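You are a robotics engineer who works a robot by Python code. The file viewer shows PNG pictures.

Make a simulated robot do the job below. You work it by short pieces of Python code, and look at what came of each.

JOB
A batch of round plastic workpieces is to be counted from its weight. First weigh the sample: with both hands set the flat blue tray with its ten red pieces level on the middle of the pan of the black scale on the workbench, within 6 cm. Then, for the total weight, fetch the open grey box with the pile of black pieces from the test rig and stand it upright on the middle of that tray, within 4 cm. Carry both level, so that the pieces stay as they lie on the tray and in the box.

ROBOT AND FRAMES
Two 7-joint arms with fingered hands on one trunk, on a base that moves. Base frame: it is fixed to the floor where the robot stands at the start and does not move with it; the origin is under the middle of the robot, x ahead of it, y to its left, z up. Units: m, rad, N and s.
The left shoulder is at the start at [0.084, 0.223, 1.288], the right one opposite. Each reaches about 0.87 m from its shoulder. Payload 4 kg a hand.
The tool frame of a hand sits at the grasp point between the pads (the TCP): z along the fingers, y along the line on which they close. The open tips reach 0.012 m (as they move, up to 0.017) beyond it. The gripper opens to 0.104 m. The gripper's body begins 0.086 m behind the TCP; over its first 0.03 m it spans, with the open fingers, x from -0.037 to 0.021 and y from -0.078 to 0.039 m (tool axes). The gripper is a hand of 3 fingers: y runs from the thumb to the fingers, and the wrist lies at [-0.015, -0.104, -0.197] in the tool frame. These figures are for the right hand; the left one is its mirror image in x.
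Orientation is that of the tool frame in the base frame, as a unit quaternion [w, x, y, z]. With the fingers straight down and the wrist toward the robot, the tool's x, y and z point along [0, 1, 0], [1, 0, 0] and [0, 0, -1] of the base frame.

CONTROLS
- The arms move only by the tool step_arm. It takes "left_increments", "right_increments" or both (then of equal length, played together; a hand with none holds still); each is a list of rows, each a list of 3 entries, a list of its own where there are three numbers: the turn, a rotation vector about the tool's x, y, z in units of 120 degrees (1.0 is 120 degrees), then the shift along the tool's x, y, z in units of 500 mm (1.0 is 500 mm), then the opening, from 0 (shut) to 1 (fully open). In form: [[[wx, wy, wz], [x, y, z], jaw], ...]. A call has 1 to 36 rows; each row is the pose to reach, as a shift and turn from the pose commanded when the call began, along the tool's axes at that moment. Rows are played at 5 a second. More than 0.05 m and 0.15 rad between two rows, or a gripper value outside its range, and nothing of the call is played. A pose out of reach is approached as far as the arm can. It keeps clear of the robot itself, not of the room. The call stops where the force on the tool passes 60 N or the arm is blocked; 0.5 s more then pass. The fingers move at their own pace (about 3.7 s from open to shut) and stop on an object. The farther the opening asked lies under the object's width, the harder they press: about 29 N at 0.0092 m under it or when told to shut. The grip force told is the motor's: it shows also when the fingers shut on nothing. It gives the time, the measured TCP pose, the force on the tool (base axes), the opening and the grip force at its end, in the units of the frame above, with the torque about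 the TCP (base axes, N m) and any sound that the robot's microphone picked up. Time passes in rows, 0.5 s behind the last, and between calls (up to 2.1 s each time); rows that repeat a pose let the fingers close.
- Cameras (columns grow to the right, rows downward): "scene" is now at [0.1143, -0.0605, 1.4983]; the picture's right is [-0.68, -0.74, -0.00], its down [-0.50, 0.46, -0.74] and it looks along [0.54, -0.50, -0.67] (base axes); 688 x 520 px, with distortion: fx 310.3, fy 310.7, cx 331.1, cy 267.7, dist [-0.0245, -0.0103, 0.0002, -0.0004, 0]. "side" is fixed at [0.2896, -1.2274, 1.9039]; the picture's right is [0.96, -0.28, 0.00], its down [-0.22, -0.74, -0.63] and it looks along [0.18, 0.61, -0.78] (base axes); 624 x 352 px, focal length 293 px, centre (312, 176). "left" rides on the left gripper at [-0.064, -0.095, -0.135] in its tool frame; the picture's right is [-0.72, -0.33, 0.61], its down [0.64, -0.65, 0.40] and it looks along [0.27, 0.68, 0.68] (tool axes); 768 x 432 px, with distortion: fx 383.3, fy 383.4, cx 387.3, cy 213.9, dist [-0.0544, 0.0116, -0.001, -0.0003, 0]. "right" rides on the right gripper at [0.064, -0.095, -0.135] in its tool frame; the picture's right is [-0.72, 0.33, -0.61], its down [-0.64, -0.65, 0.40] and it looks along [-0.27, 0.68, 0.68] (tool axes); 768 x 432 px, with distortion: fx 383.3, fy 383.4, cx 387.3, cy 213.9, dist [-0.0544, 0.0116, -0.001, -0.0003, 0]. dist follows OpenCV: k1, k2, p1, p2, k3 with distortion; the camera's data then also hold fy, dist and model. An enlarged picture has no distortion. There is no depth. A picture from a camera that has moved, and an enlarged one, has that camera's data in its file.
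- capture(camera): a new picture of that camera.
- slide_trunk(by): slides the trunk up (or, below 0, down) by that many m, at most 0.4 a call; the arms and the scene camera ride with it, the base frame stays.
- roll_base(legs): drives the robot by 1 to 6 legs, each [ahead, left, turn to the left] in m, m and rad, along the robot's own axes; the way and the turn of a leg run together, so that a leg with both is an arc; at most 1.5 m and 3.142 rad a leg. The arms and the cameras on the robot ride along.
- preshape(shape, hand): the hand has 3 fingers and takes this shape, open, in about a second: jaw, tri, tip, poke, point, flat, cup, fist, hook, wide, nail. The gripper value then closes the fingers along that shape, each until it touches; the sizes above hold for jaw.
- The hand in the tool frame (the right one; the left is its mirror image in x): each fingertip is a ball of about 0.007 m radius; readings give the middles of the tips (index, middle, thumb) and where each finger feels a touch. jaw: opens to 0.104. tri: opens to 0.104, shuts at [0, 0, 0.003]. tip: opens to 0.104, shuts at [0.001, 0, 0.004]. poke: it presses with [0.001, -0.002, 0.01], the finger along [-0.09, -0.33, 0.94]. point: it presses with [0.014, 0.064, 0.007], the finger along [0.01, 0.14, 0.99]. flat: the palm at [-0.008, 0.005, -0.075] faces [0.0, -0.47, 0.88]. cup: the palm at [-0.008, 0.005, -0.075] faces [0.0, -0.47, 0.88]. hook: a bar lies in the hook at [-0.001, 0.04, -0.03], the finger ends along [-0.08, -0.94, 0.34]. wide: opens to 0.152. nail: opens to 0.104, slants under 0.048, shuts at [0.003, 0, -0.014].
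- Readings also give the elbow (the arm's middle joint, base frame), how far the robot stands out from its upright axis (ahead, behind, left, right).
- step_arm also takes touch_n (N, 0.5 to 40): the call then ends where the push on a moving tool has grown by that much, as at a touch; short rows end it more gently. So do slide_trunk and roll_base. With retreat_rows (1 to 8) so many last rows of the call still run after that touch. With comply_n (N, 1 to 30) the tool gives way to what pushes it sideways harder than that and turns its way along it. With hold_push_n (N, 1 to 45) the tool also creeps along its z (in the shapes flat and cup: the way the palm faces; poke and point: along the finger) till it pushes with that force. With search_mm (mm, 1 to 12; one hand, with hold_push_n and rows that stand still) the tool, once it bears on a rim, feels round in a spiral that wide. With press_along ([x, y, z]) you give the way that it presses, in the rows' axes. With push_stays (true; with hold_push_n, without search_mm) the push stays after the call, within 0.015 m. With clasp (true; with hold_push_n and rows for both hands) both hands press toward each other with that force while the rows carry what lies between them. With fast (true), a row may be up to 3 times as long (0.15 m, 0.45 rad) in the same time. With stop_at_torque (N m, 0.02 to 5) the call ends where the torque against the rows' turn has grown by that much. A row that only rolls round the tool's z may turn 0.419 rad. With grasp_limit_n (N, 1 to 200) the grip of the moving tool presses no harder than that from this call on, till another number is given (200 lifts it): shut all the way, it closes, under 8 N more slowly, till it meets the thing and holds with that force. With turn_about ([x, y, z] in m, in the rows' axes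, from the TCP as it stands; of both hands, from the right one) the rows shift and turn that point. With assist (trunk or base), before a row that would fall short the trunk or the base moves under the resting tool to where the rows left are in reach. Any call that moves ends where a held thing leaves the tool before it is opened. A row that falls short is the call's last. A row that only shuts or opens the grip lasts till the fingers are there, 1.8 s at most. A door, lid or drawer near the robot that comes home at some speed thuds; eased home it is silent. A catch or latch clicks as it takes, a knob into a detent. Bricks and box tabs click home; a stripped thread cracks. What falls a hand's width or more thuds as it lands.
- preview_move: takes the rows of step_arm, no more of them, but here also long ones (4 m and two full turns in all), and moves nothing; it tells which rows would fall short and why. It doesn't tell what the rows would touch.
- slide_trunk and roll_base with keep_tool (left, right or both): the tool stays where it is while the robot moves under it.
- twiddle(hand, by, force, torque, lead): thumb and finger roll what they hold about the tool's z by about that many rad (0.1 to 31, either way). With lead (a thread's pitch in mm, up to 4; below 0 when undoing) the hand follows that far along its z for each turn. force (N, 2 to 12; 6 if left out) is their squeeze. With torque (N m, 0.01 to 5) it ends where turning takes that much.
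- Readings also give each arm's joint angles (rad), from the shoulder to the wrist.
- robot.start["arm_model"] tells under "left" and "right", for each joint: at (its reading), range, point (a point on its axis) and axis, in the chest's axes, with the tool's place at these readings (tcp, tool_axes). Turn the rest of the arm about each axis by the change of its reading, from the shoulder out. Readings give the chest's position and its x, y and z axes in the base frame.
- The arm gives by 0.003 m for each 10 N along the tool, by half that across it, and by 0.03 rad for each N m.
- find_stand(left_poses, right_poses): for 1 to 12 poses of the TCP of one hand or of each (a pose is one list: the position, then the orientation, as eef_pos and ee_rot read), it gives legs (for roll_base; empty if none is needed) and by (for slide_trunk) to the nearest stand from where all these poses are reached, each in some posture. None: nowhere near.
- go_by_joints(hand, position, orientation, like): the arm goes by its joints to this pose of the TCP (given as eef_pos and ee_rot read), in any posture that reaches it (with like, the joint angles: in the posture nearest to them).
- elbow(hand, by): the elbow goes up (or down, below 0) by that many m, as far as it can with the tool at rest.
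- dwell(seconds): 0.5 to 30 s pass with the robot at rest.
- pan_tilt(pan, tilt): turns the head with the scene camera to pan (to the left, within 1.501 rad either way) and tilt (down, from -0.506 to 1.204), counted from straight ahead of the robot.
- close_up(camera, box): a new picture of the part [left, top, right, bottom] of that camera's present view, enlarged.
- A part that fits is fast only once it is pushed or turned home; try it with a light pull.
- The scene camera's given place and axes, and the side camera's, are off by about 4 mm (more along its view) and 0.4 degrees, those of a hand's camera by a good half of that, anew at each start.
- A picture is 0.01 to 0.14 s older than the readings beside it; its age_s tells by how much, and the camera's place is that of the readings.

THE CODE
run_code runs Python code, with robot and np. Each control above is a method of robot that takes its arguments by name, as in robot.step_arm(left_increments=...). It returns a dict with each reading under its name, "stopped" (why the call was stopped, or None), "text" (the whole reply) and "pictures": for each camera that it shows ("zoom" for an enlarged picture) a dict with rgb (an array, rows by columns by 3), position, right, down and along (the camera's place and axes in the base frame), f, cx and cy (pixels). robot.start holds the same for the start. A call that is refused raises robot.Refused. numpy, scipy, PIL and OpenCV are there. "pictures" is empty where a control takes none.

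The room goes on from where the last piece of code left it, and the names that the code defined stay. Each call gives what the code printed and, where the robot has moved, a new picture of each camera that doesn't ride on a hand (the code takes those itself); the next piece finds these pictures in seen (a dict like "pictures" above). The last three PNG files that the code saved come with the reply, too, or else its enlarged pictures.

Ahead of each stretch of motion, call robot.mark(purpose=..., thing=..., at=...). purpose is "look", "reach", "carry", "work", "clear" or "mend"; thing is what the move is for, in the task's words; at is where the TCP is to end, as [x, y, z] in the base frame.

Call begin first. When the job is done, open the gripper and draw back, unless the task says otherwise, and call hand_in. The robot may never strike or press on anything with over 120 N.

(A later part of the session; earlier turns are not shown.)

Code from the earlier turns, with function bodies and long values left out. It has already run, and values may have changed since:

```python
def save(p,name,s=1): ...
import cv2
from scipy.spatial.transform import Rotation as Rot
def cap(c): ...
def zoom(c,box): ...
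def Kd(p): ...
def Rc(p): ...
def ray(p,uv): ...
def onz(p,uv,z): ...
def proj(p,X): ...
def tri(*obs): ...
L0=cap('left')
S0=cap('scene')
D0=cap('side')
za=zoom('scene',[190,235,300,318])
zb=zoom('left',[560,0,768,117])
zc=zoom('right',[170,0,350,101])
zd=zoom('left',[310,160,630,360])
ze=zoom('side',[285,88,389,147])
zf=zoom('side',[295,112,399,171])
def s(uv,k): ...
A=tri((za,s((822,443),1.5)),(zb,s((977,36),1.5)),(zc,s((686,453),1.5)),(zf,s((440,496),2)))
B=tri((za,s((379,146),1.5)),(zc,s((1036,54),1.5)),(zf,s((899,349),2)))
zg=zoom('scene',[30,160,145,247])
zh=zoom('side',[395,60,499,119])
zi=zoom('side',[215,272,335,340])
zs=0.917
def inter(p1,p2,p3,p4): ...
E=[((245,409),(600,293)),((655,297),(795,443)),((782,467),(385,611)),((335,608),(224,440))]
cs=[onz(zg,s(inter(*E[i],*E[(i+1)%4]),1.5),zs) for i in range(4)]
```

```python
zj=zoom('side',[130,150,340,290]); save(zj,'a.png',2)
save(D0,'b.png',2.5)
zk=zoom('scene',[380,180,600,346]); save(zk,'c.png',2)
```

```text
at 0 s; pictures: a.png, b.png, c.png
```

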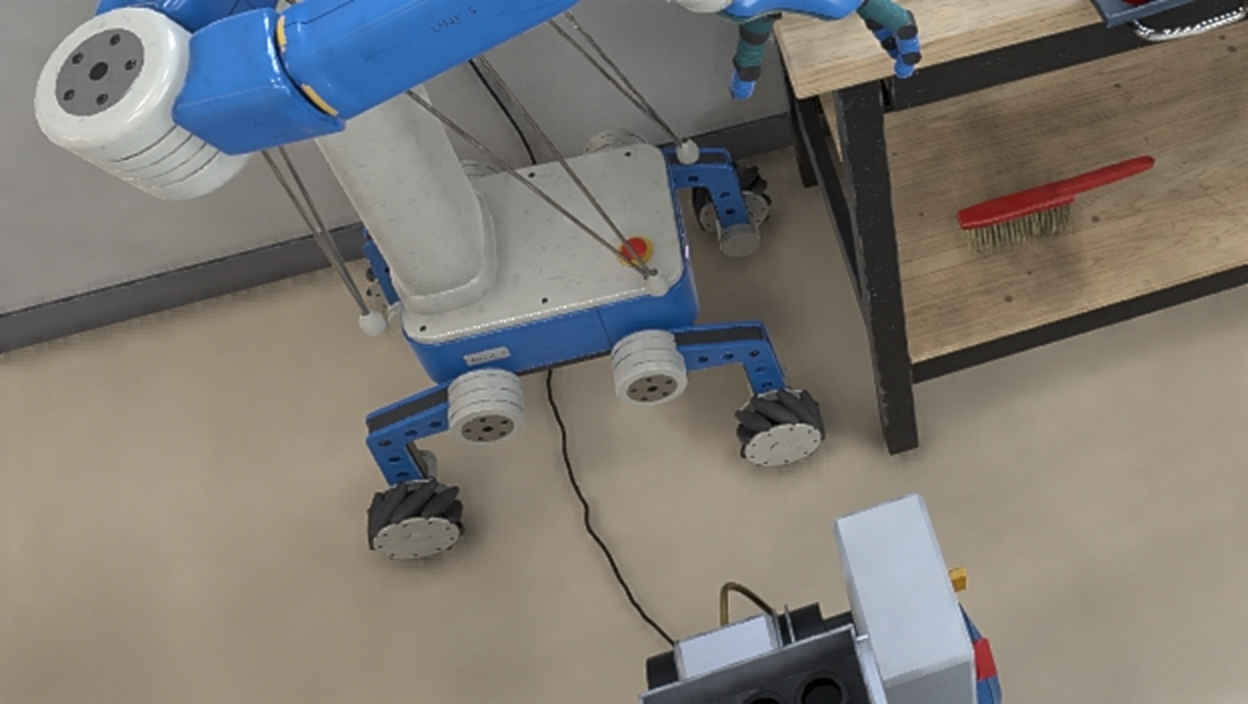

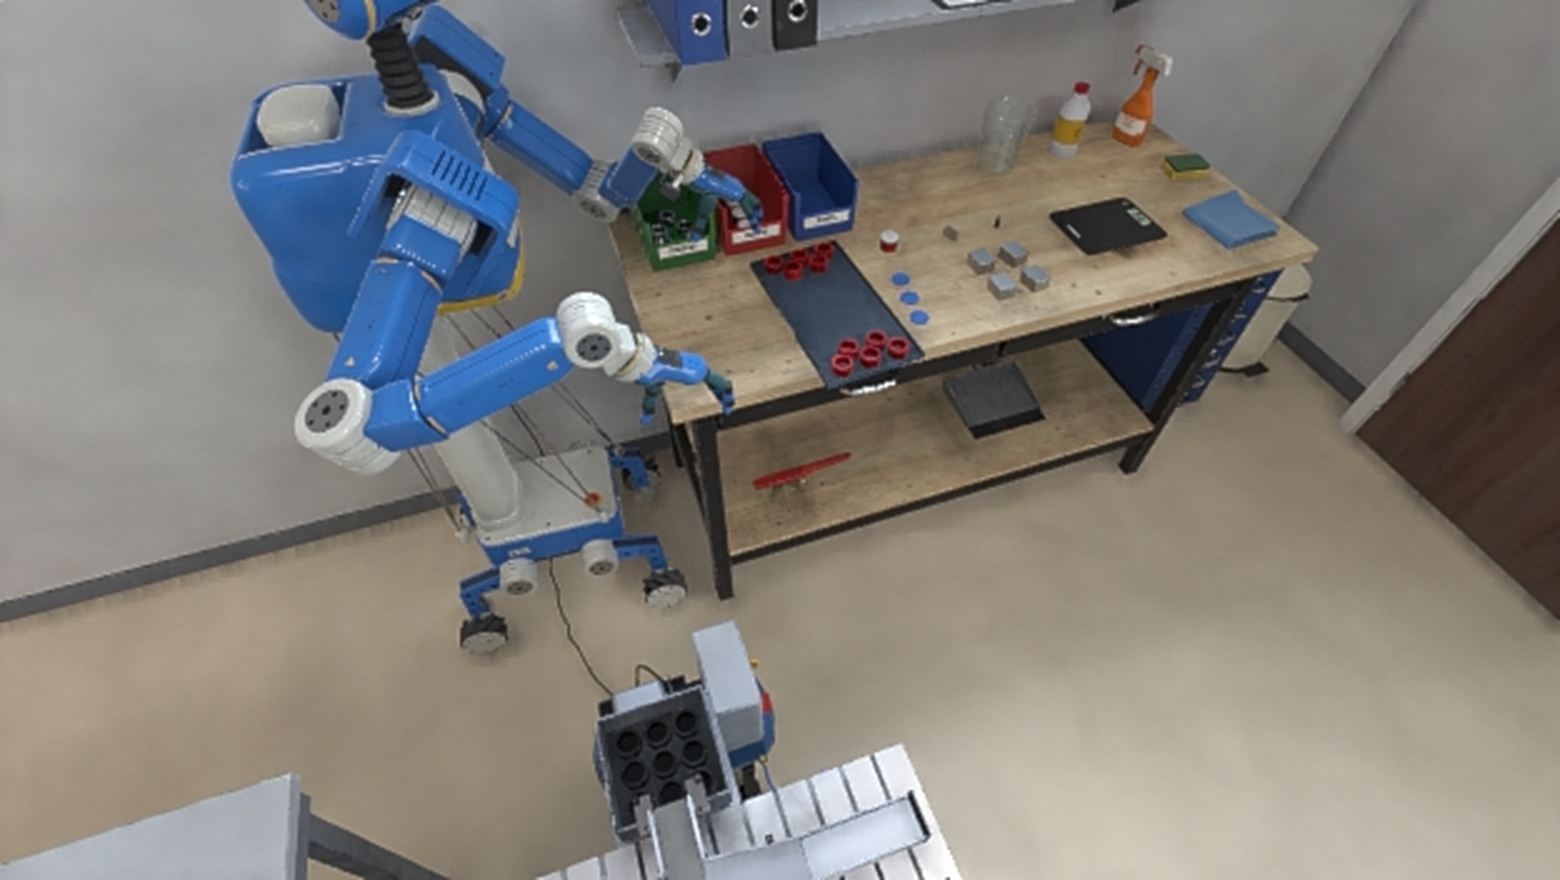

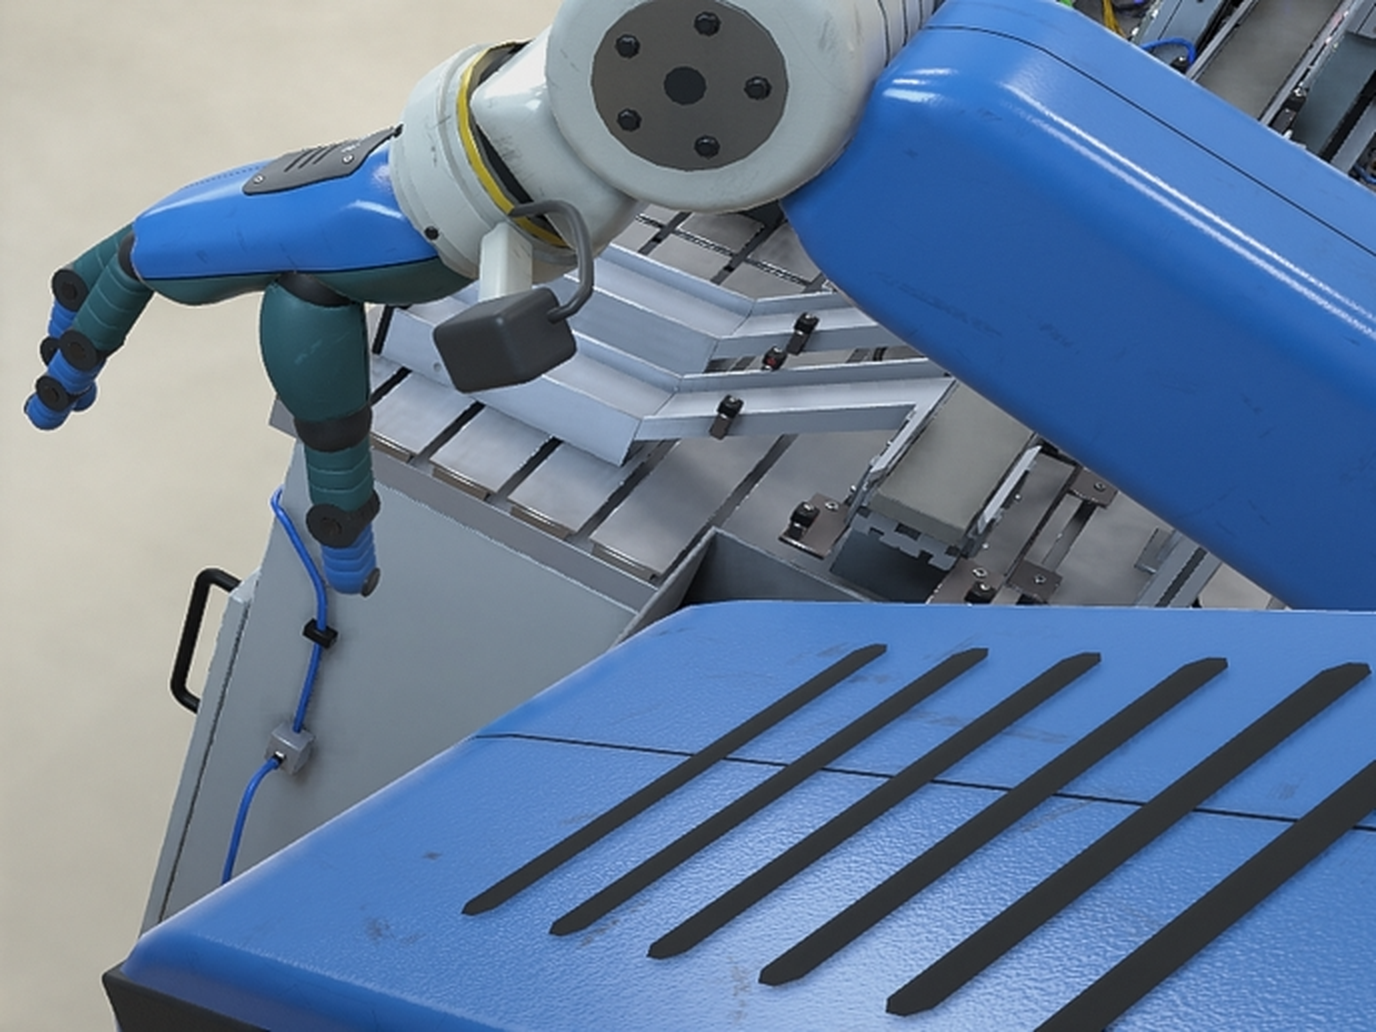

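```python
print('box far corner', tri((zk,s((714,527),2)),(zi,s((803,455),2))))
print('sensor1', tri((zk,s((805,510),2)),(zi,s((664,402),2))))
print('sensor2', tri((zk,s((984,587),2)),(zi,s((406,495),2))))
print('screw', tri((zk,s((832,507),2)),(zi,s((679,532),2))))
print('sensor3', tri((zk,s((733,400),2)),(zi,s((963,656),2))))
print('plate corner', tri((zk,s((592,540),2)),(zi,s((976,463),2))))
print('rig corner', onz(D0,s((902,744),2.5),0.79), onz(D0,s((538,879),2.5),0.79))
for z in (0.72,0.8,0.9,1.1,1.3): print('table',z,onz(D0,s((298,773),2.5),z),onz(D0,s((0,866),2.5),z),onz(D0,s((295,879),2.5),z))
print('wall', onz(D0,s((0,620),2.5),0),onz(D0,s((660,448),2.5),0))
print('bench leg', onz(D0,s((727,598),2.5),0), onz(D0,s((1128,472),2.5),0))
print('door wall', onz(D0,s((1350,430),2.5),0),onz(D0,s((1558,618),2.5),0),onz(S0,s((458,390),2),0),onz(S0,s((815,244),2),0),onz(S0,s((1060,310),2),0))
print('rig far', onz(S0,s((1120,263),2),0.79))
def ortho(p,z,xr=(-2,3),yr=(-4,1),res=0.004):
    xs=np.arange(xr[0],xr[1],res);ys=np.arange(yr[1],yr[0],-res)
    X,Y=np.meshgrid(xs,ys);P=np.stack([X,Y,np.full_like(X,z)],-1).reshape(-1,3)
    Pc=(P-p['position'])@Rc(p).T;K,d=Kd(p)
    x=Pc[:,0]/Pc[:,2];y=Pc[:,1]/Pc[:,2];r2=x*x+y*y
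    f=1+d[0]*r2+d[1]*r2*r2
    u=K[0,0]*(x*f+2*d[2]*x*y+d[3]*(r2+2*x*x))+K[0,2];v=K[1,1]*(y*f+d[2]*(r2+2*y*y)+2*d[3]*x*y)+K[1,2]
    bad=(Pc[:,2]<=0.02)|(r2>3);u[bad]=-1;v[bad]=-1
    return cv2.remap(np.asarray(p['rgb']).astype(np.uint8),u.reshape(X.shape).astype(np.float32),v.reshape(X.shape).astype(np.float32),cv2.INTER_LINEAR)
def grid(im,xr,yr,res,step=0.5):
    im=im.copy()
    for x in np.arange(np.ceil(xr[0]/step)*step,xr[1],step):
        u=int(round((x-xr[0])/res));cv2.line(im,(u,0),(u,im.shape[0]),(0,255,0),1);cv2.putText(im,'%.2f'%x,(u+2,12),0,0.45,(255,255,0),1)
    for y in np.arange(np.ceil(yr[0]/step)*step,yr[1],step):
        v=int(round((yr[1]-y)/res));cv2.line(im,(0,v),(im.shape[1],v),(0,255,0),1);cv2.putText(im,'%.2f'%y,(2,v-2),0,0.45,(255,255,0),1)
    return im
zl=zoom('side',[0,250,220,352]); save(zl,'a.png',2)
zm=zoom('scene',[340,330,460,450]); save(zm,'b.png',1.5)
zn=zoom('scene',[500,50,688,290]); save(zn,'c.png',1.5)
```

```text
box far corner (array([ 0.2977, -0.9602,  0.8318]), [0.00046820491648551303, 0.0004682049164854619])
sensor1 (array([ 0.2594, -0.944 ,  0.8779]), [0.00019359691878772766, 0.00019359691878763807])
sensor2 (array([ 0.1764, -0.9485,  0.8799]), [2.834875129503307e-07, 2.834875129125184e-07])
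screw (array([ 0.2549, -0.9786,  0.8624]), [0.00014631663404749903, 0.00014631663404752465])
sensor3 (array([ 0.3319, -1.0362,  0.8573]), [0.0004717756011980795, 0.00047177560119812483])
plate corner (array([ 0.354 , -0.9668,  0.7809]), [0.0009134016908714448, 0.0009134016908713208])
rig corner [ 0.5545 -0.9597  0.79  ] [ 0.0283 -0.9842  0.79  ]
table 0.72 [-0.3273 -0.7238  0.72  ] [-0.7175 -0.7385  0.72  ] [-0.3149 -0.8731  0.72  ]
table 0.8 [-0.2856 -0.7578  0.8   ] [-0.6495 -0.7715  0.8   ] [-0.2741 -0.897   0.8   ]
table 0.9 [-0.2335 -0.8004  0.9   ] [-0.5644 -0.8128  0.9   ] [-0.223 -0.927  0.9  ]
table 1.1 [-0.1293 -0.8854  1.1   ] [-0.3943 -0.8954  1.1   ] [-0.1209 -0.9868  1.1   ]
table 1.3 [-0.0251 -0.9705  1.3   ] [-0.2241 -0.978   1.3   ] [-0.0188 -1.0467  1.3   ]
wall [-1.5491  0.2499  0.    ] [0.3328 0.3383 0.    ]
bench leg [ 0.4167 -0.2561  0.    ] [ 1.7693 -0.1863  0.    ]
door wall [ 2.5928 -0.2429  0.    ] [ 2.635  -0.9704  0.    ] [ 2.757  -1.1466  0.    ] [ 2.9199 -4.1883  0.    ] [ 1.1762 -4.3344  0.    ]
rig far [ 0.6398 -2.6677  0.79  ]
at 0 s; pictures: a.png, b.png, c.png
```

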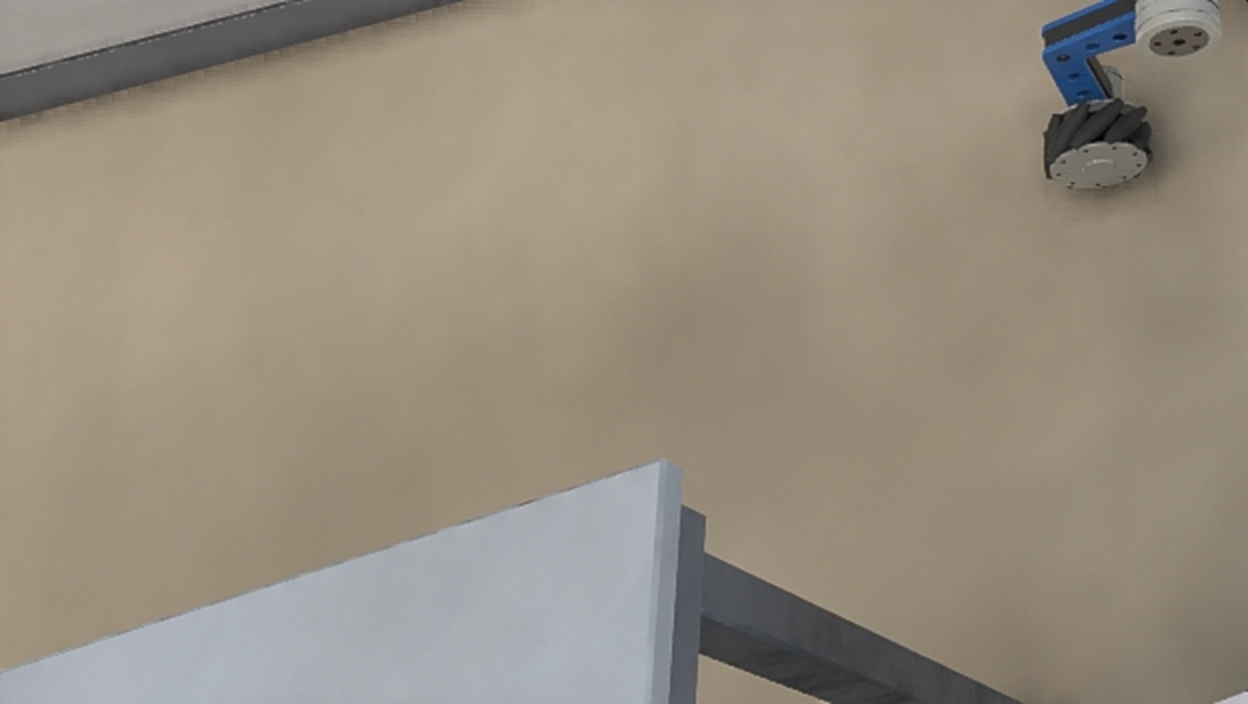

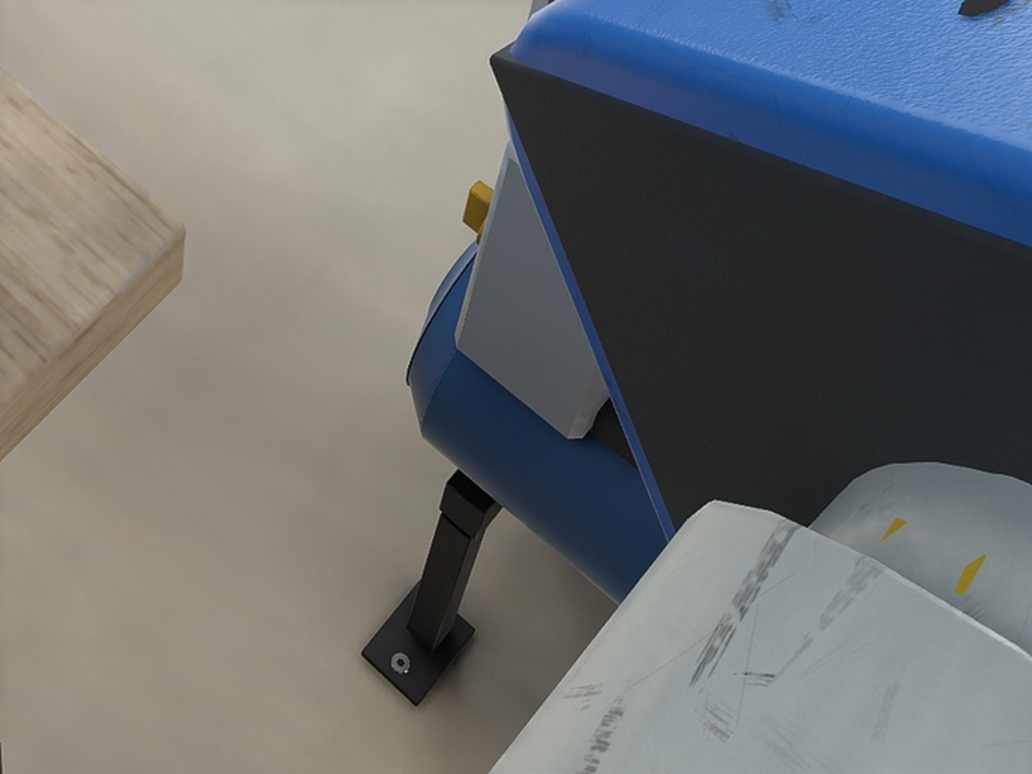

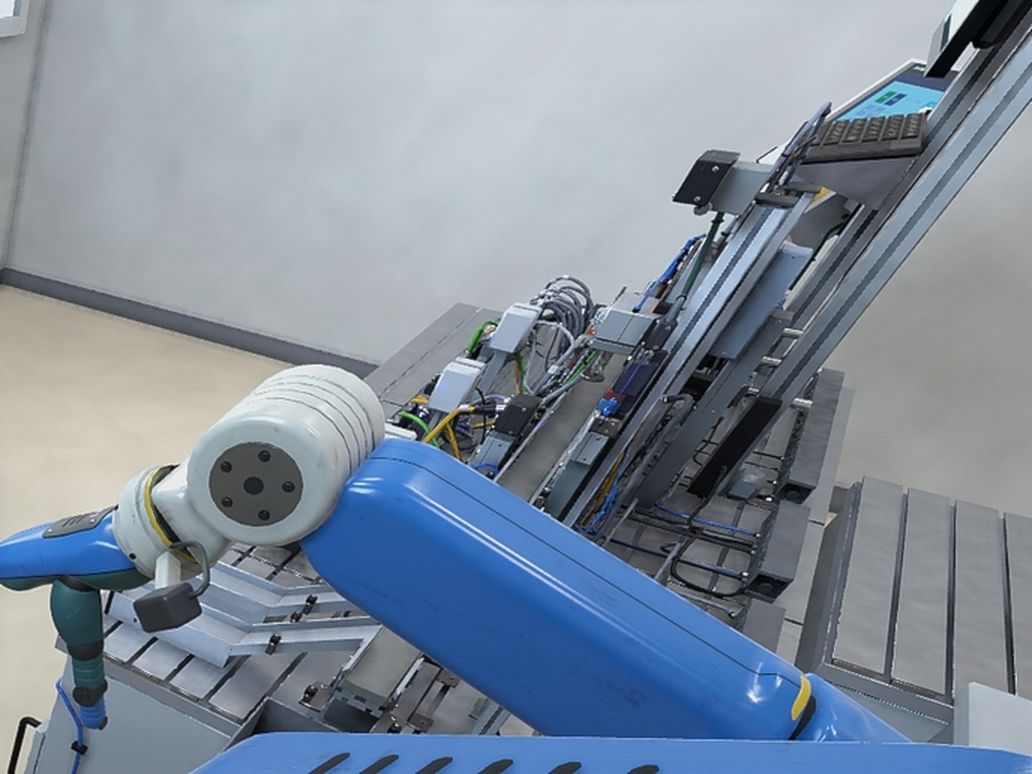

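```python
robot.mark(purpose="look",thing="the way round the test rig to the front of the workbench",at=[0.3537,-0.5005,1.0952])
st=robot.pan_tilt(pan=-1.5,tilt=0.45)
print(st['text'])
S1=cap('scene');save(S1,'a.png',2)
```

```text
time: 1.5
left_eef_pos: [0.5185, -0.0624, 1.0758]
left_ee_rot: [-0.001, 0.707, 0.707, 0.0]
left_ft_force: [-0.6, -0.2, -0.7]
left_torque: [0.01, 0.0, 0.0]
left_finger_gap: 0.1036
left_gripper_force: 0.1
left_shape: jaw
left_fingertips: [[-0.0066, 0.0577, 0.0031], [0.0101, 0.0591, 0.0036], [-0.0001, -0.0593, 0.002]]
left_joint angles: [0.757, -0.016, -0.592, 1.89, -0.016, -2.005, 0.794]
left_elbow: [0.3107, 0.1742, 1.0594]
right_eef_pos: [0.3534, -0.5003, 1.0955]
right_ee_rot: [-0.002, 0.707, 0.707, 0.0]
right_ft_force: [0.7, -0.7, 0.4]
right_torque: [0.01, -0.01, 0.01]
right_finger_gap: 0.1036
right_gripper_force: 0.1
right_shape: jaw
right_fingertips: [[0.0065, 0.0579, 0.0028], [-0.0113, 0.0587, 0.0044], [-0.0005, -0.0588, 0.0019]]
right_joint angles: [-0.733, 1.127, 0.894, 2.19, 1.388, -1.216, 0.093]
right_elbow: [-0.0629, -0.5102, 1.2097]
trunk travel left (down, up): [-0.697, 0.243]
robot x, y, heading: [-0.0002, -0.0012, 0.004]
stands out: [0.594, 0.306, 0.29, 0.587]
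chest position: [0.0014, -0.003, 1.2813]
chest axes: [[1.0, 0.0, -0.0015], [0.0, 1.0, 0.0024], [0.0015, -0.0024, 1.0]]
head pan, tilt: [-1.497, 0.45]
at 2 s; pictures: scene, side, a.png
```

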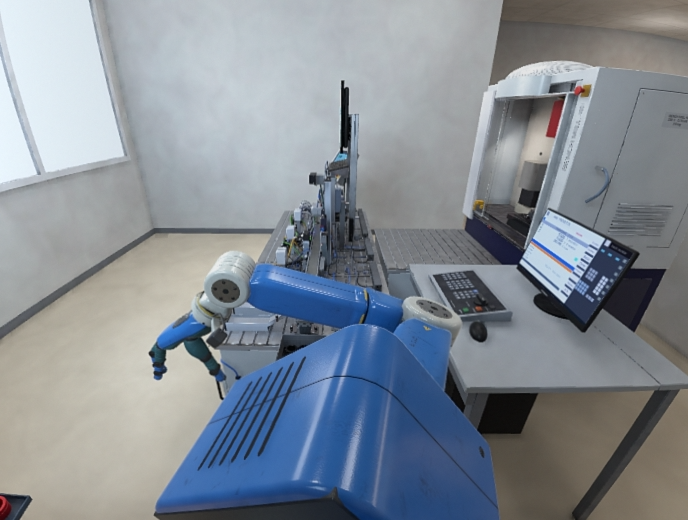

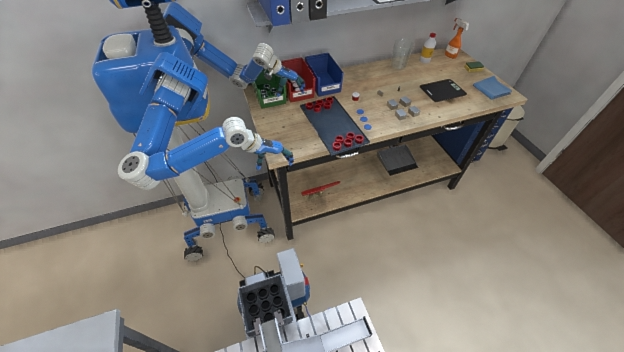

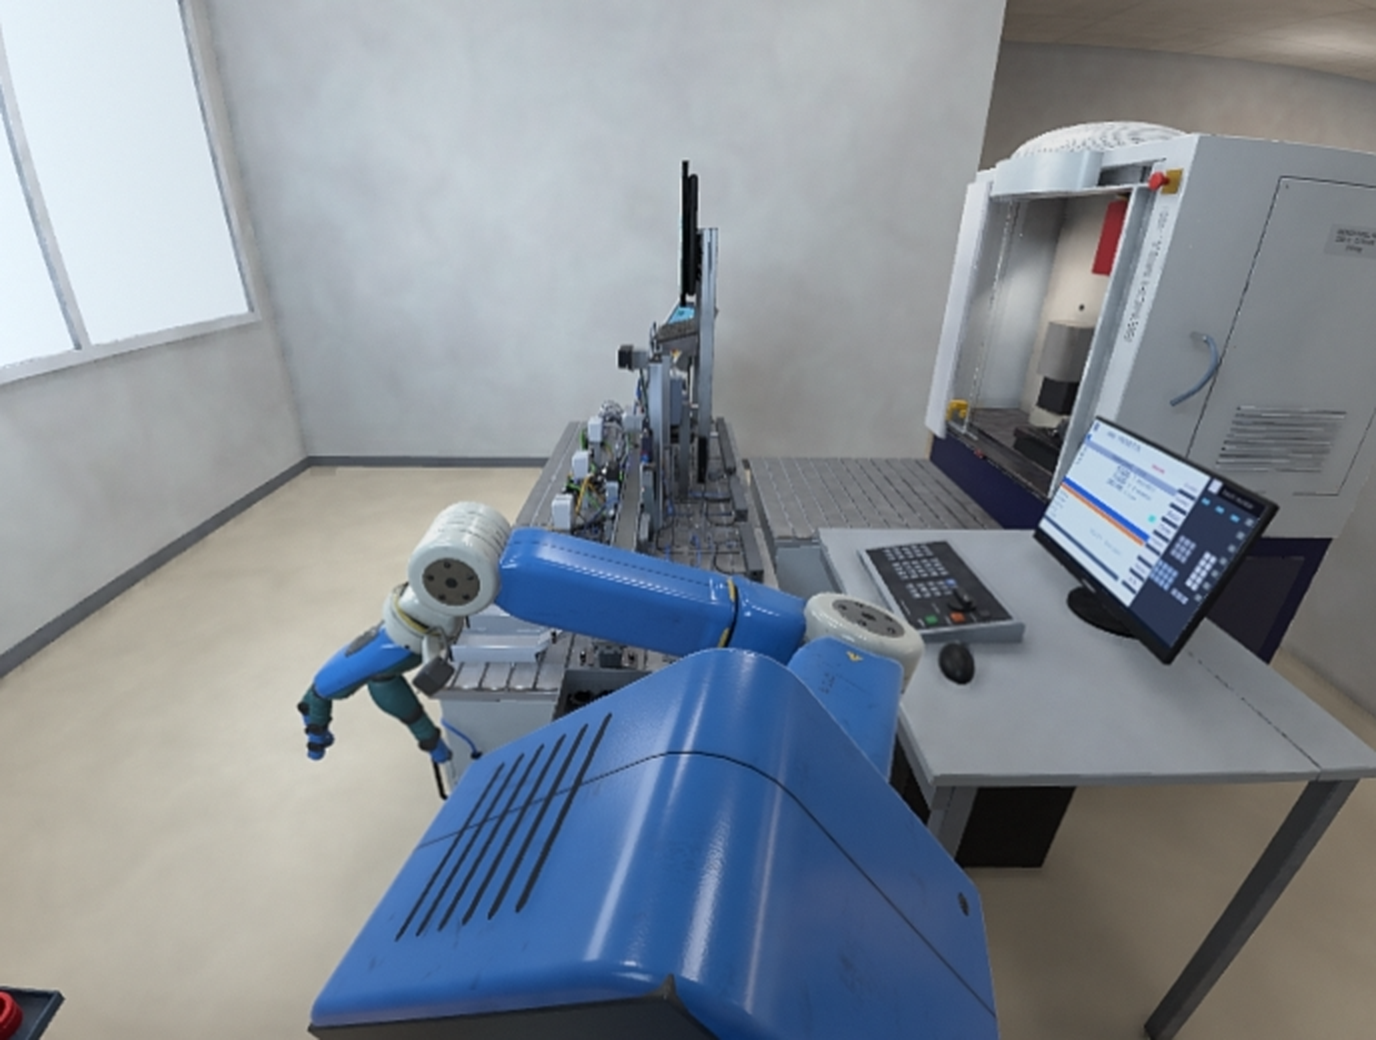

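```python
print('desk corner',tri((S1,s((935,775),2)),(D0,s((296,773),2.5))))
zdk=0.72
print('desk',[onz(S1,s(u,2),zdk) for u in [(935,775),(1372,765),(820,529),(1270,665),(1375,755)]])
print('desk leg',onz(S1,s((1155,1035),2),0))
print('floor edge',[onz(S1,s(u,2),0) for u in [(1285,655),(1375,715)]])
print('back wall',[onz(S1,s(u,2),0) for u in [(308,466),(545,467)]])
o,v=ray(S1,s((990,100),2));print('wall end',o+v*(-4.42-o[1])/v[1])
print('rig far',[onz(S1,s(u,2),0.78) for u in [(570,422),(725,418),(750,458),(930,459)]])
for u in [(1338,540),(1197,135),(1375,155),(968,185),(928,425),(1270,660)]:
    o,v=ray(S1,s(u,2));print(u,[o+v*(y-o[1])/v[1] for y in (-1.6,-1.8,-2.6)])
def Rt(yaw,lean=0,pitch=0):
    # tool y at azimuth yaw, z down; lean about tool y, pitch about tool x
    y=np.array([np.cos(yaw),np.sin(yaw),0]);z=np.array([0,0,-1.]);x=np.cross(y,z)
    return Rot.from_matrix(np.stack([x,y,z],1))*Rot.from_rotvec([0,lean,0])*Rot.from_rotvec([pitch,0,0])
def q(R): x=R.as_quat();return [float(x[3]),float(x[0]),float(x[1]),float(x[2])]
def Rq(w): return Rot.from_quat([w[1],w[2],w[3],w[0]])
r=robot.find_stand(left_poses=[[1.275,-0.055,0.93]+q(Rt(0))],right_poses=[[1.485,-0.055,0.93]+q(Rt(np.pi))]);print(r['text'])
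r=robot.find_stand(left_poses=[[1.26,0.05,0.93]+q(Rt(0))],right_poses=[[1.26,-0.15,0.93]+q(Rt(0))]);print(r['text'])
zo=zoom('scene',[560,230,688,400]); save(zo,'a.png',1.5)
zo2=zoom('scene',[440,0,688,200]); save(zo2,'b.png',1.5)
zo3=zoom('scene',[260,300,360,375]); save(zo3,'c.png',1.5)
```

```text
desk corner (array([-0.2812, -0.767 ,  0.8257]), [0.0055420263394678985, 0.005542026339467888])
desk [array([-0.3398, -0.8715,  0.72  ]), array([-1.1327, -0.9206,  0.72  ]), array([-0.2949, -1.8233,  0.72  ]), array([-1.1622, -1.2123,  0.72  ]), array([-1.1613, -0.9453,  0.72  ])]
desk leg [-0.9586 -0.8393  0.    ]
floor edge [array([-2.3784, -2.2846,  0.    ]), array([-2.4444, -1.9131,  0.    ])]
back wall [array([ 2.967 , -4.1815,  0.    ]), array([ 1.2162, -4.2817,  0.    ])]
wall end [-1.5061 -4.42    2.2527]
rig far [array([ 0.656 , -2.7208,  0.78  ]), array([-0.0232, -2.8395,  0.78  ]), array([-0.1053, -2.2937,  0.78  ]), array([-0.7707, -2.3382,  0.78  ])]
(1338, 540) [array([-1.6025, -1.6   ,  0.8423]), array([-1.8235, -1.8   ,  0.7516]), array([-2.7075, -2.6   ,  0.389 ])]
(1197, 135) [array([-0.9165, -1.6   ,  1.7306]), array([-1.0462, -1.8   ,  1.758 ]), array([-1.5653, -2.6   ,  1.868 ])]
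(1375, 155) [array([-1.3221, -1.6   ,  1.7268]), array([-1.5058, -1.8   ,  1.7538]), array([-2.2407, -2.6   ,  1.8617])]
(968, 185) [array([-0.4699, -1.6   ,  1.6248]), array([-0.5402, -1.8   ,  1.6382]), array([-0.8216, -2.6   ,  1.6919])]
(928, 425) [array([-0.477 , -1.6   ,  1.1108]), array([-0.5483, -1.8   ,  1.0558]), array([-0.8335, -2.6   ,  0.8361])]
(1270, 660) [array([-1.5789, -1.6   ,  0.4582]), array([-1.7967, -1.8   ,  0.3164]), array([-2.6681, -2.6   , -0.2506])]
legs: [[1.125, -0.525, 0.0], [0.0, 0.0, 1.571]]
by: 0.0
legs: [[1.125, -0.6, 0.0], [0.0, 0.0, 1.047]]
by: -0.2
at 2 s; pictures: scene, side, a.png, b.png, c.png
```

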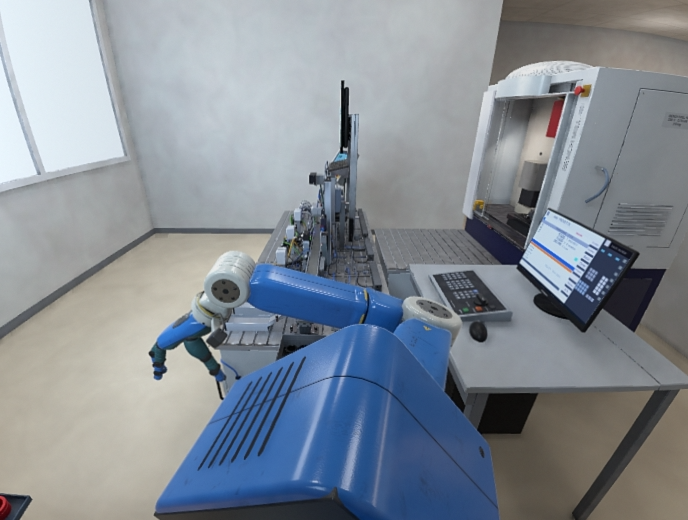

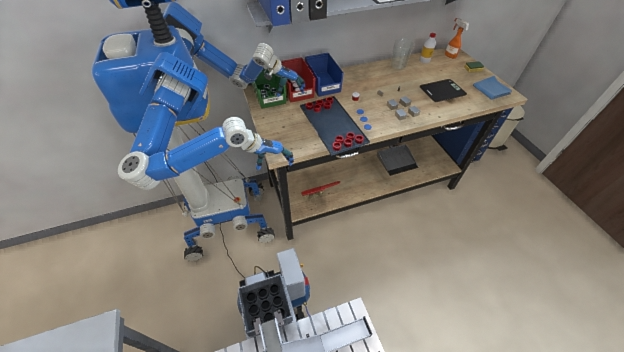

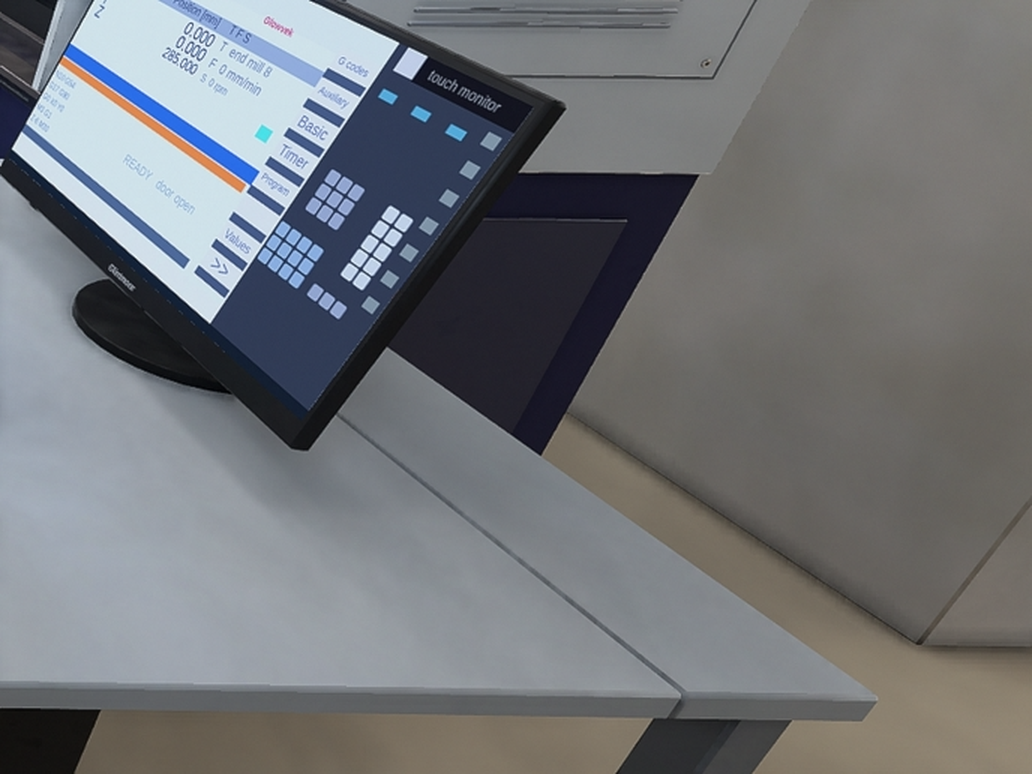

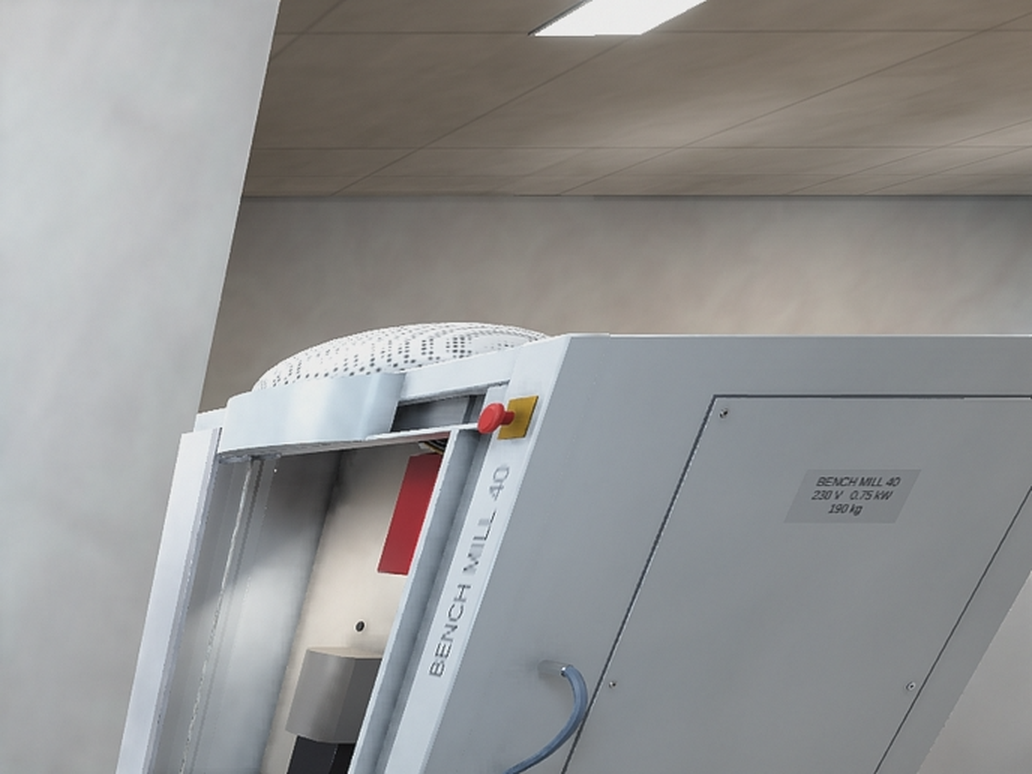

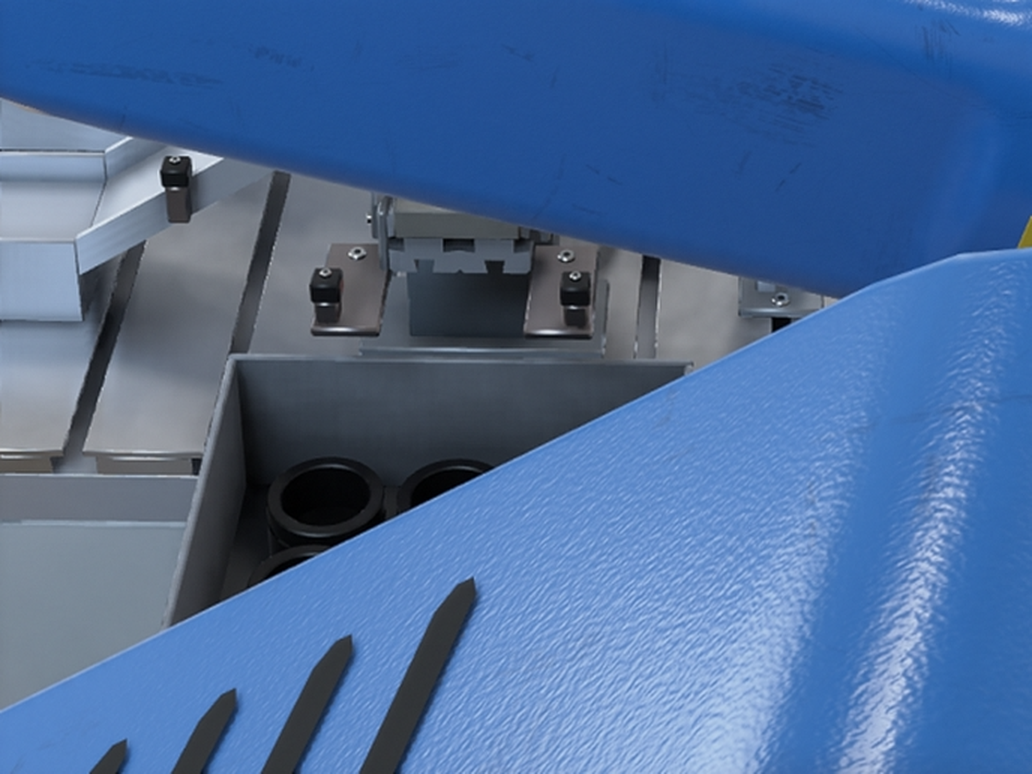

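```python
from scipy.optimize import least_squares
AM=robot.start['arm_model']
def fk(h,qj):
    m=AM[h];R=np.eye(3);t=np.zeros(3);pts=[]
    for i in range(7):
        p=np.array(m['point'][i]);a=np.array(m['axis'][i]);a/=np.linalg.norm(a)
        pts.append(R@p+t)
        Ri=Rot.from_rotvec(a*(qj[i]-m['at'][i])).as_matrix()
        t=R@(p-Ri@p)+t;R=R@Ri
    return R@np.array(m['tcp'])+t, R@np.array(m['tool_axes']).T, np.array(pts)
def chest(st): return np.array(st['chest position']),np.array(st['chest axes']).T
def ik(h,p,R,q0,extra=None):
    m=AM[h];lo,hi=np.array(m['range']).T
    def f(x):
        a,b,pts=fk(h,x)
        r=list((a-p)*10)+list(Rot.from_matrix(b@R.T).as_rotvec()*3)
        if extra: r+=list(extra(x,pts))
        else: r+=list(0.01*(x-q0))
        return r
    r=least_squares(f,np.clip(q0,lo+0.03,hi-0.03),bounds=(lo+0.02,hi-0.02))
    a,b,pts=fk(h,r.x)
    return r.x,np.linalg.norm(a-p),np.linalg.norm(Rot.from_matrix(b@R.T).as_rotvec()),pts
c,C=chest(st)
for h in('left','right'):
    a,b,pts=fk(h,st[h+'_joint angles']);print(c+C@a,st[h+'_eef_pos'],c+C@pts[3])
for P,yaw,pit in [((0.45,-0.12,1.0),np.pi/2,0),((0.5,-0.12,1.0),np.pi/2,0),((0.48,-0.12,1.0),0.7,0),((0.48,-0.12,0.9),np.pi/2,0),((0.42,-0.12,0.88),np.pi/2,0),((0.5,-0.15,1.0),0,0),((0.5,-0.15,1.03),0,-0.4),((0.5,-0.15,1.03),0,0.4)]:
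    R=Rt(yaw,0,pit).as_matrix()
    x,e1,e2,pts=ik('right',C.T@(np.array(P)-c),C.T@R,np.array([0.2,0.1,0,1.7,0,-1.5,0]),lambda x,pts:[0.3*(pts[3][1]+0.22)])
    print(P,yaw,pit,R[:,2],x,round(e1,4),round(e2,4),'elbow',c+C@pts[3],'wrist',c+C@pts[5])
```

```text
[ 0.516  -0.0593  1.0782] [0.5185, -0.0624, 1.0758] [0.307  0.1723 1.0622]
[ 0.35   -0.4981  1.0985] [0.3534, -0.5003, 1.0955] [-0.0639 -0.511   1.2079]
(0.45, -0.12, 1.0) 1.5707963267948966 0 [ 0.  0. -1.] [ 0.3628  0.2421 -0.0398  1.994   1.0332 -1.9871 -0.8811] 0.0001 0.0001 elbow [ 0.2181 -0.2909  1.0025] wrist [ 0.4651 -0.2244  1.1972]
(0.5, -0.12, 1.0) 1.5707963267948966 0 [ 0.  0. -1.] [ 0.4798  0.1978  0.007   1.8003  0.9649 -1.9871 -0.9803] 0.0 0.0001 elbow [ 0.2525 -0.2728  1.0183] wrist [ 0.5151 -0.2244  1.1972]
(0.48, -0.12, 1.0) 0.7 0 [ 0.  0. -1.] [ 0.2395  0.0078 -0.0144  2.1872  0.3866 -1.8405 -0.3974] 0.0 0.0 elbow [ 0.1761 -0.2223  0.9779] wrist [ 0.4099 -0.1988  1.1972]
(0.48, -0.12, 0.9) 1.5707963267948966 0 [ 0.  0. -1.] [ 0.298   0.0041  0.0929  1.7385  0.6878 -1.9321 -1.2924] 0.0 0.0 elbow [ 0.1941 -0.2223  0.9843] wrist [ 0.4951 -0.2245  1.0972]
(0.42, -0.12, 0.88) 1.5707963267948966 0 [ 0.  0. -1.] [ 0.1045 -0.0076  0.0355  1.9153  0.6861 -1.9258 -1.2981] 0.0 0.0 elbow [ 0.1332 -0.2222  0.9668] wrist [ 0.4351 -0.2245  1.0772]
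(0.5, -0.15, 1.0) 0 0 [ 0.  0. -1.] [ 0.22    0.0176 -0.1398  2.2206 -0.078  -1.7914  0.1729] 0.0 0.0 elbow [ 0.1697 -0.2223  0.9759] wrist [ 0.3956 -0.1651  1.1973]
(0.5, -0.15, 1.03) 0 -0.4 [ 0.3894  0.     -0.9211] [-0.0259  0.0127 -0.2385  2.4015 -0.2013 -1.3459  0.1684] 0.0 0.0 elbow [ 0.0901 -0.2222  0.9615] wrist [ 0.327  -0.1651  1.171 ]
(0.5, -0.15, 1.03) 0 0.4 [-0.3894  0.     -0.9211] [ 0.6541  0.5971 -0.4219  1.9673  0.7717 -1.9871  0.814 ] 0.0001 0.0002 elbow [ 0.292  -0.3698  1.0917] wrist [ 0.4808 -0.1651  1.2523]
at 2 s; pictures: none, as the robot has not moved
```

```python
from scipy.spatial.transform import Slerp
H=('left','right')
jaw={'left':1.0,'right':1.0}
def pose(h): return np.array(st[h+'_eef_pos']),Rq(st[h+'_ee_rot'])
def base(): return np.array(st['robot x, y, heading'])
def b2w(p):
    b=base();return Rot.from_euler('z',b[2]).apply(p)+[b[0],b[1],0]
def rows_for(h,poses,jaws,ref=None):
    p0,R0=ref if ref is not None else pose(h)
    return [[list(map(float,(R0.inv()*R).as_rotvec()/np.radians(120))),list(map(float,R0.inv().apply(np.array(p)-p0)/0.5)),float(j)] for (p,R),j in zip(poses,jaws)]
def ease(n):
    t=np.arange(1,n+1)/n;return t*t*(3-2*t)
def path(h,p1,R1,n,via=None,ref=None):
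    p0,R0=ref if ref is not None else pose(h);p1=np.array(p1);out=[]
    ctrl=[p0]+([np.array(v) for v in via] if via is not None else [])+[p1]
    for u in ease(n):
        c_=list(ctrl)
        while len(c_)>1: c_=[a*(1-u)+b*u for a,b in zip(c_[:-1],c_[1:])]
        out.append((c_[0],R0*Rot.from_rotvec((R0.inv()*R1).as_rotvec()*u)))
    return out
def show(full=False):
    print('stopped:',st['stopped'],'t',st['time'],'base',st['robot x, y, heading'],'out',st['stands out'],'chest',st['chest position'])
    for h in H:
        print(h,st[h+'_eef_pos'],st[h+'_ee_rot'],'F',st[h+'_ft_force'],'T',st[h+'_torque'],'gap',st[h+'_finger_gap'],'grip',st[h+'_gripper_force'])
        print('   q',st[h+'_joint angles'],'elbow',st[h+'_elbow'],'tips',st[h+'_fingertips'])
    for k,v in st.items():
        if k not in robot.start: print(k,v)
def mk(paths,j=None):
    kw={}
    for h,ps in paths.items():
        j1=jaw[h] if j is None else (j[h] if isinstance(j,dict) else j)
        kw[h+'_increments']=rows_for(h,ps,[j1]*len(ps))
    return kw
def go(kw,**o):
    global st
    st=robot.step_arm(**kw,**o)
    for h in H:
        if h+'_increments' in kw: jaw[h]=kw[h+'_increments'][-1][2]
    show()
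robot.mark(purpose="reach",thing="flat blue tray (drive round the rig to the front of the workbench)",at=[0.82,-0.13,1.0])
st=robot.roll_base(legs=[[-0.45,-0.23,0]]);show()
kw=mk({'left':path('left',b2w([0.47,0.115,1.0]),Rt(base()[2]-0.85),14),'right':path('right',b2w([0.47,-0.115,1.0]),Rt(base()[2]+0.85),14)},0.3)
print(robot.preview_move(**kw)['text'])
```

```text
stopped: None t 4.3 base [-0.4466, -0.2311, 0.004] out [0.592, 0.342, 0.306, 0.589] chest [-0.4457, -0.2368, 1.2812]
left [0.0714, -0.2917, 1.0785] [-0.001, 0.706, 0.708, 0.002] F [-0.6, 0.6, 0.2] T [0.02, -0.02, -0.03] gap 0.1036 grip 0.0
   q [0.754, -0.012, -0.588, 1.894, -0.014, -2.005, 0.792] elbow [-0.139, -0.0548, 1.0603] tips [[-0.0066, 0.0577, 0.0031], [0.0101, 0.0591, 0.0036], [-0.0001, -0.0593, 0.002]]
right [-0.0939, -0.7318, 1.0955] [0.0, 0.706, 0.708, 0.002] F [0.2, 0.3, -0.6] T [0.0, -0.04, -0.01] gap 0.1036 grip 0.1
   q [-0.733, 1.131, 0.89, 2.196, 1.384, -1.215, 0.099] elbow [-0.505, -0.7459, 1.2089] tips [[0.0065, 0.0579, 0.0028], [-0.0113, 0.0587, 0.0044], [-0.0005, -0.0588, 0.0019]]
every row is in reach
left fingertips at the last pose, as now bent (base frame): [[0.057, -0.16, 0.996], [0.071, -0.15, 0.995], [-0.016, -0.069, 0.997]]
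right fingertips at the last pose, as now bent (base frame): [[0.059, -0.295, 0.998], [0.072, -0.305, 0.997], [-0.014, -0.387, 0.999]]
at 4 s; pictures: scene, side
```

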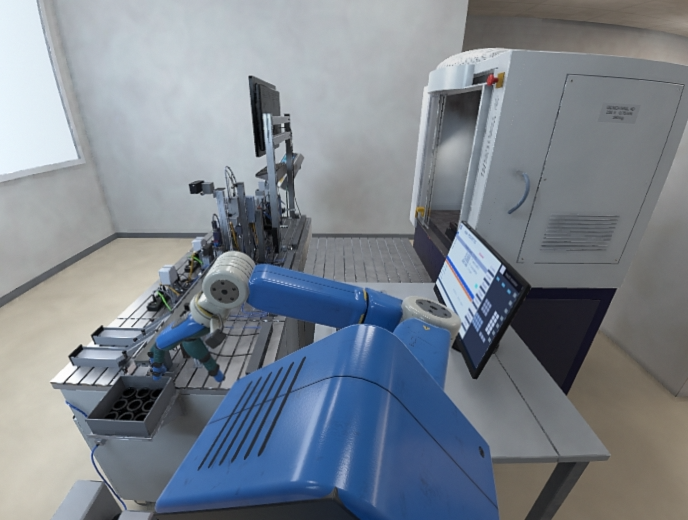

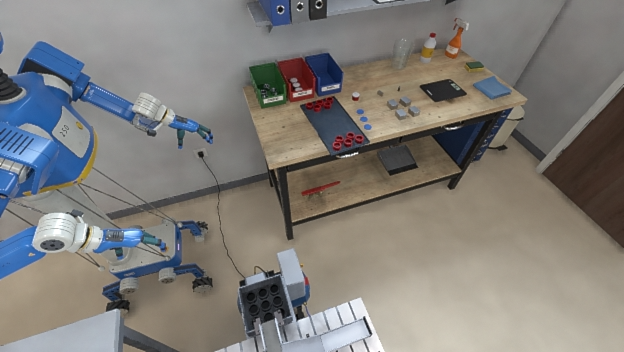

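```python
S2=cap('scene')
zp=zoom('scene',[70,362,190,453]); save(zp,'a.png',2)
zq=zoom('scene',[540,200,688,430]); save(zq,'b.png',1.5)
R2=cap('right');save(R2,'c.png',1.5)
```

```text
at 4 s; pictures: a.png, b.png, c.png
```

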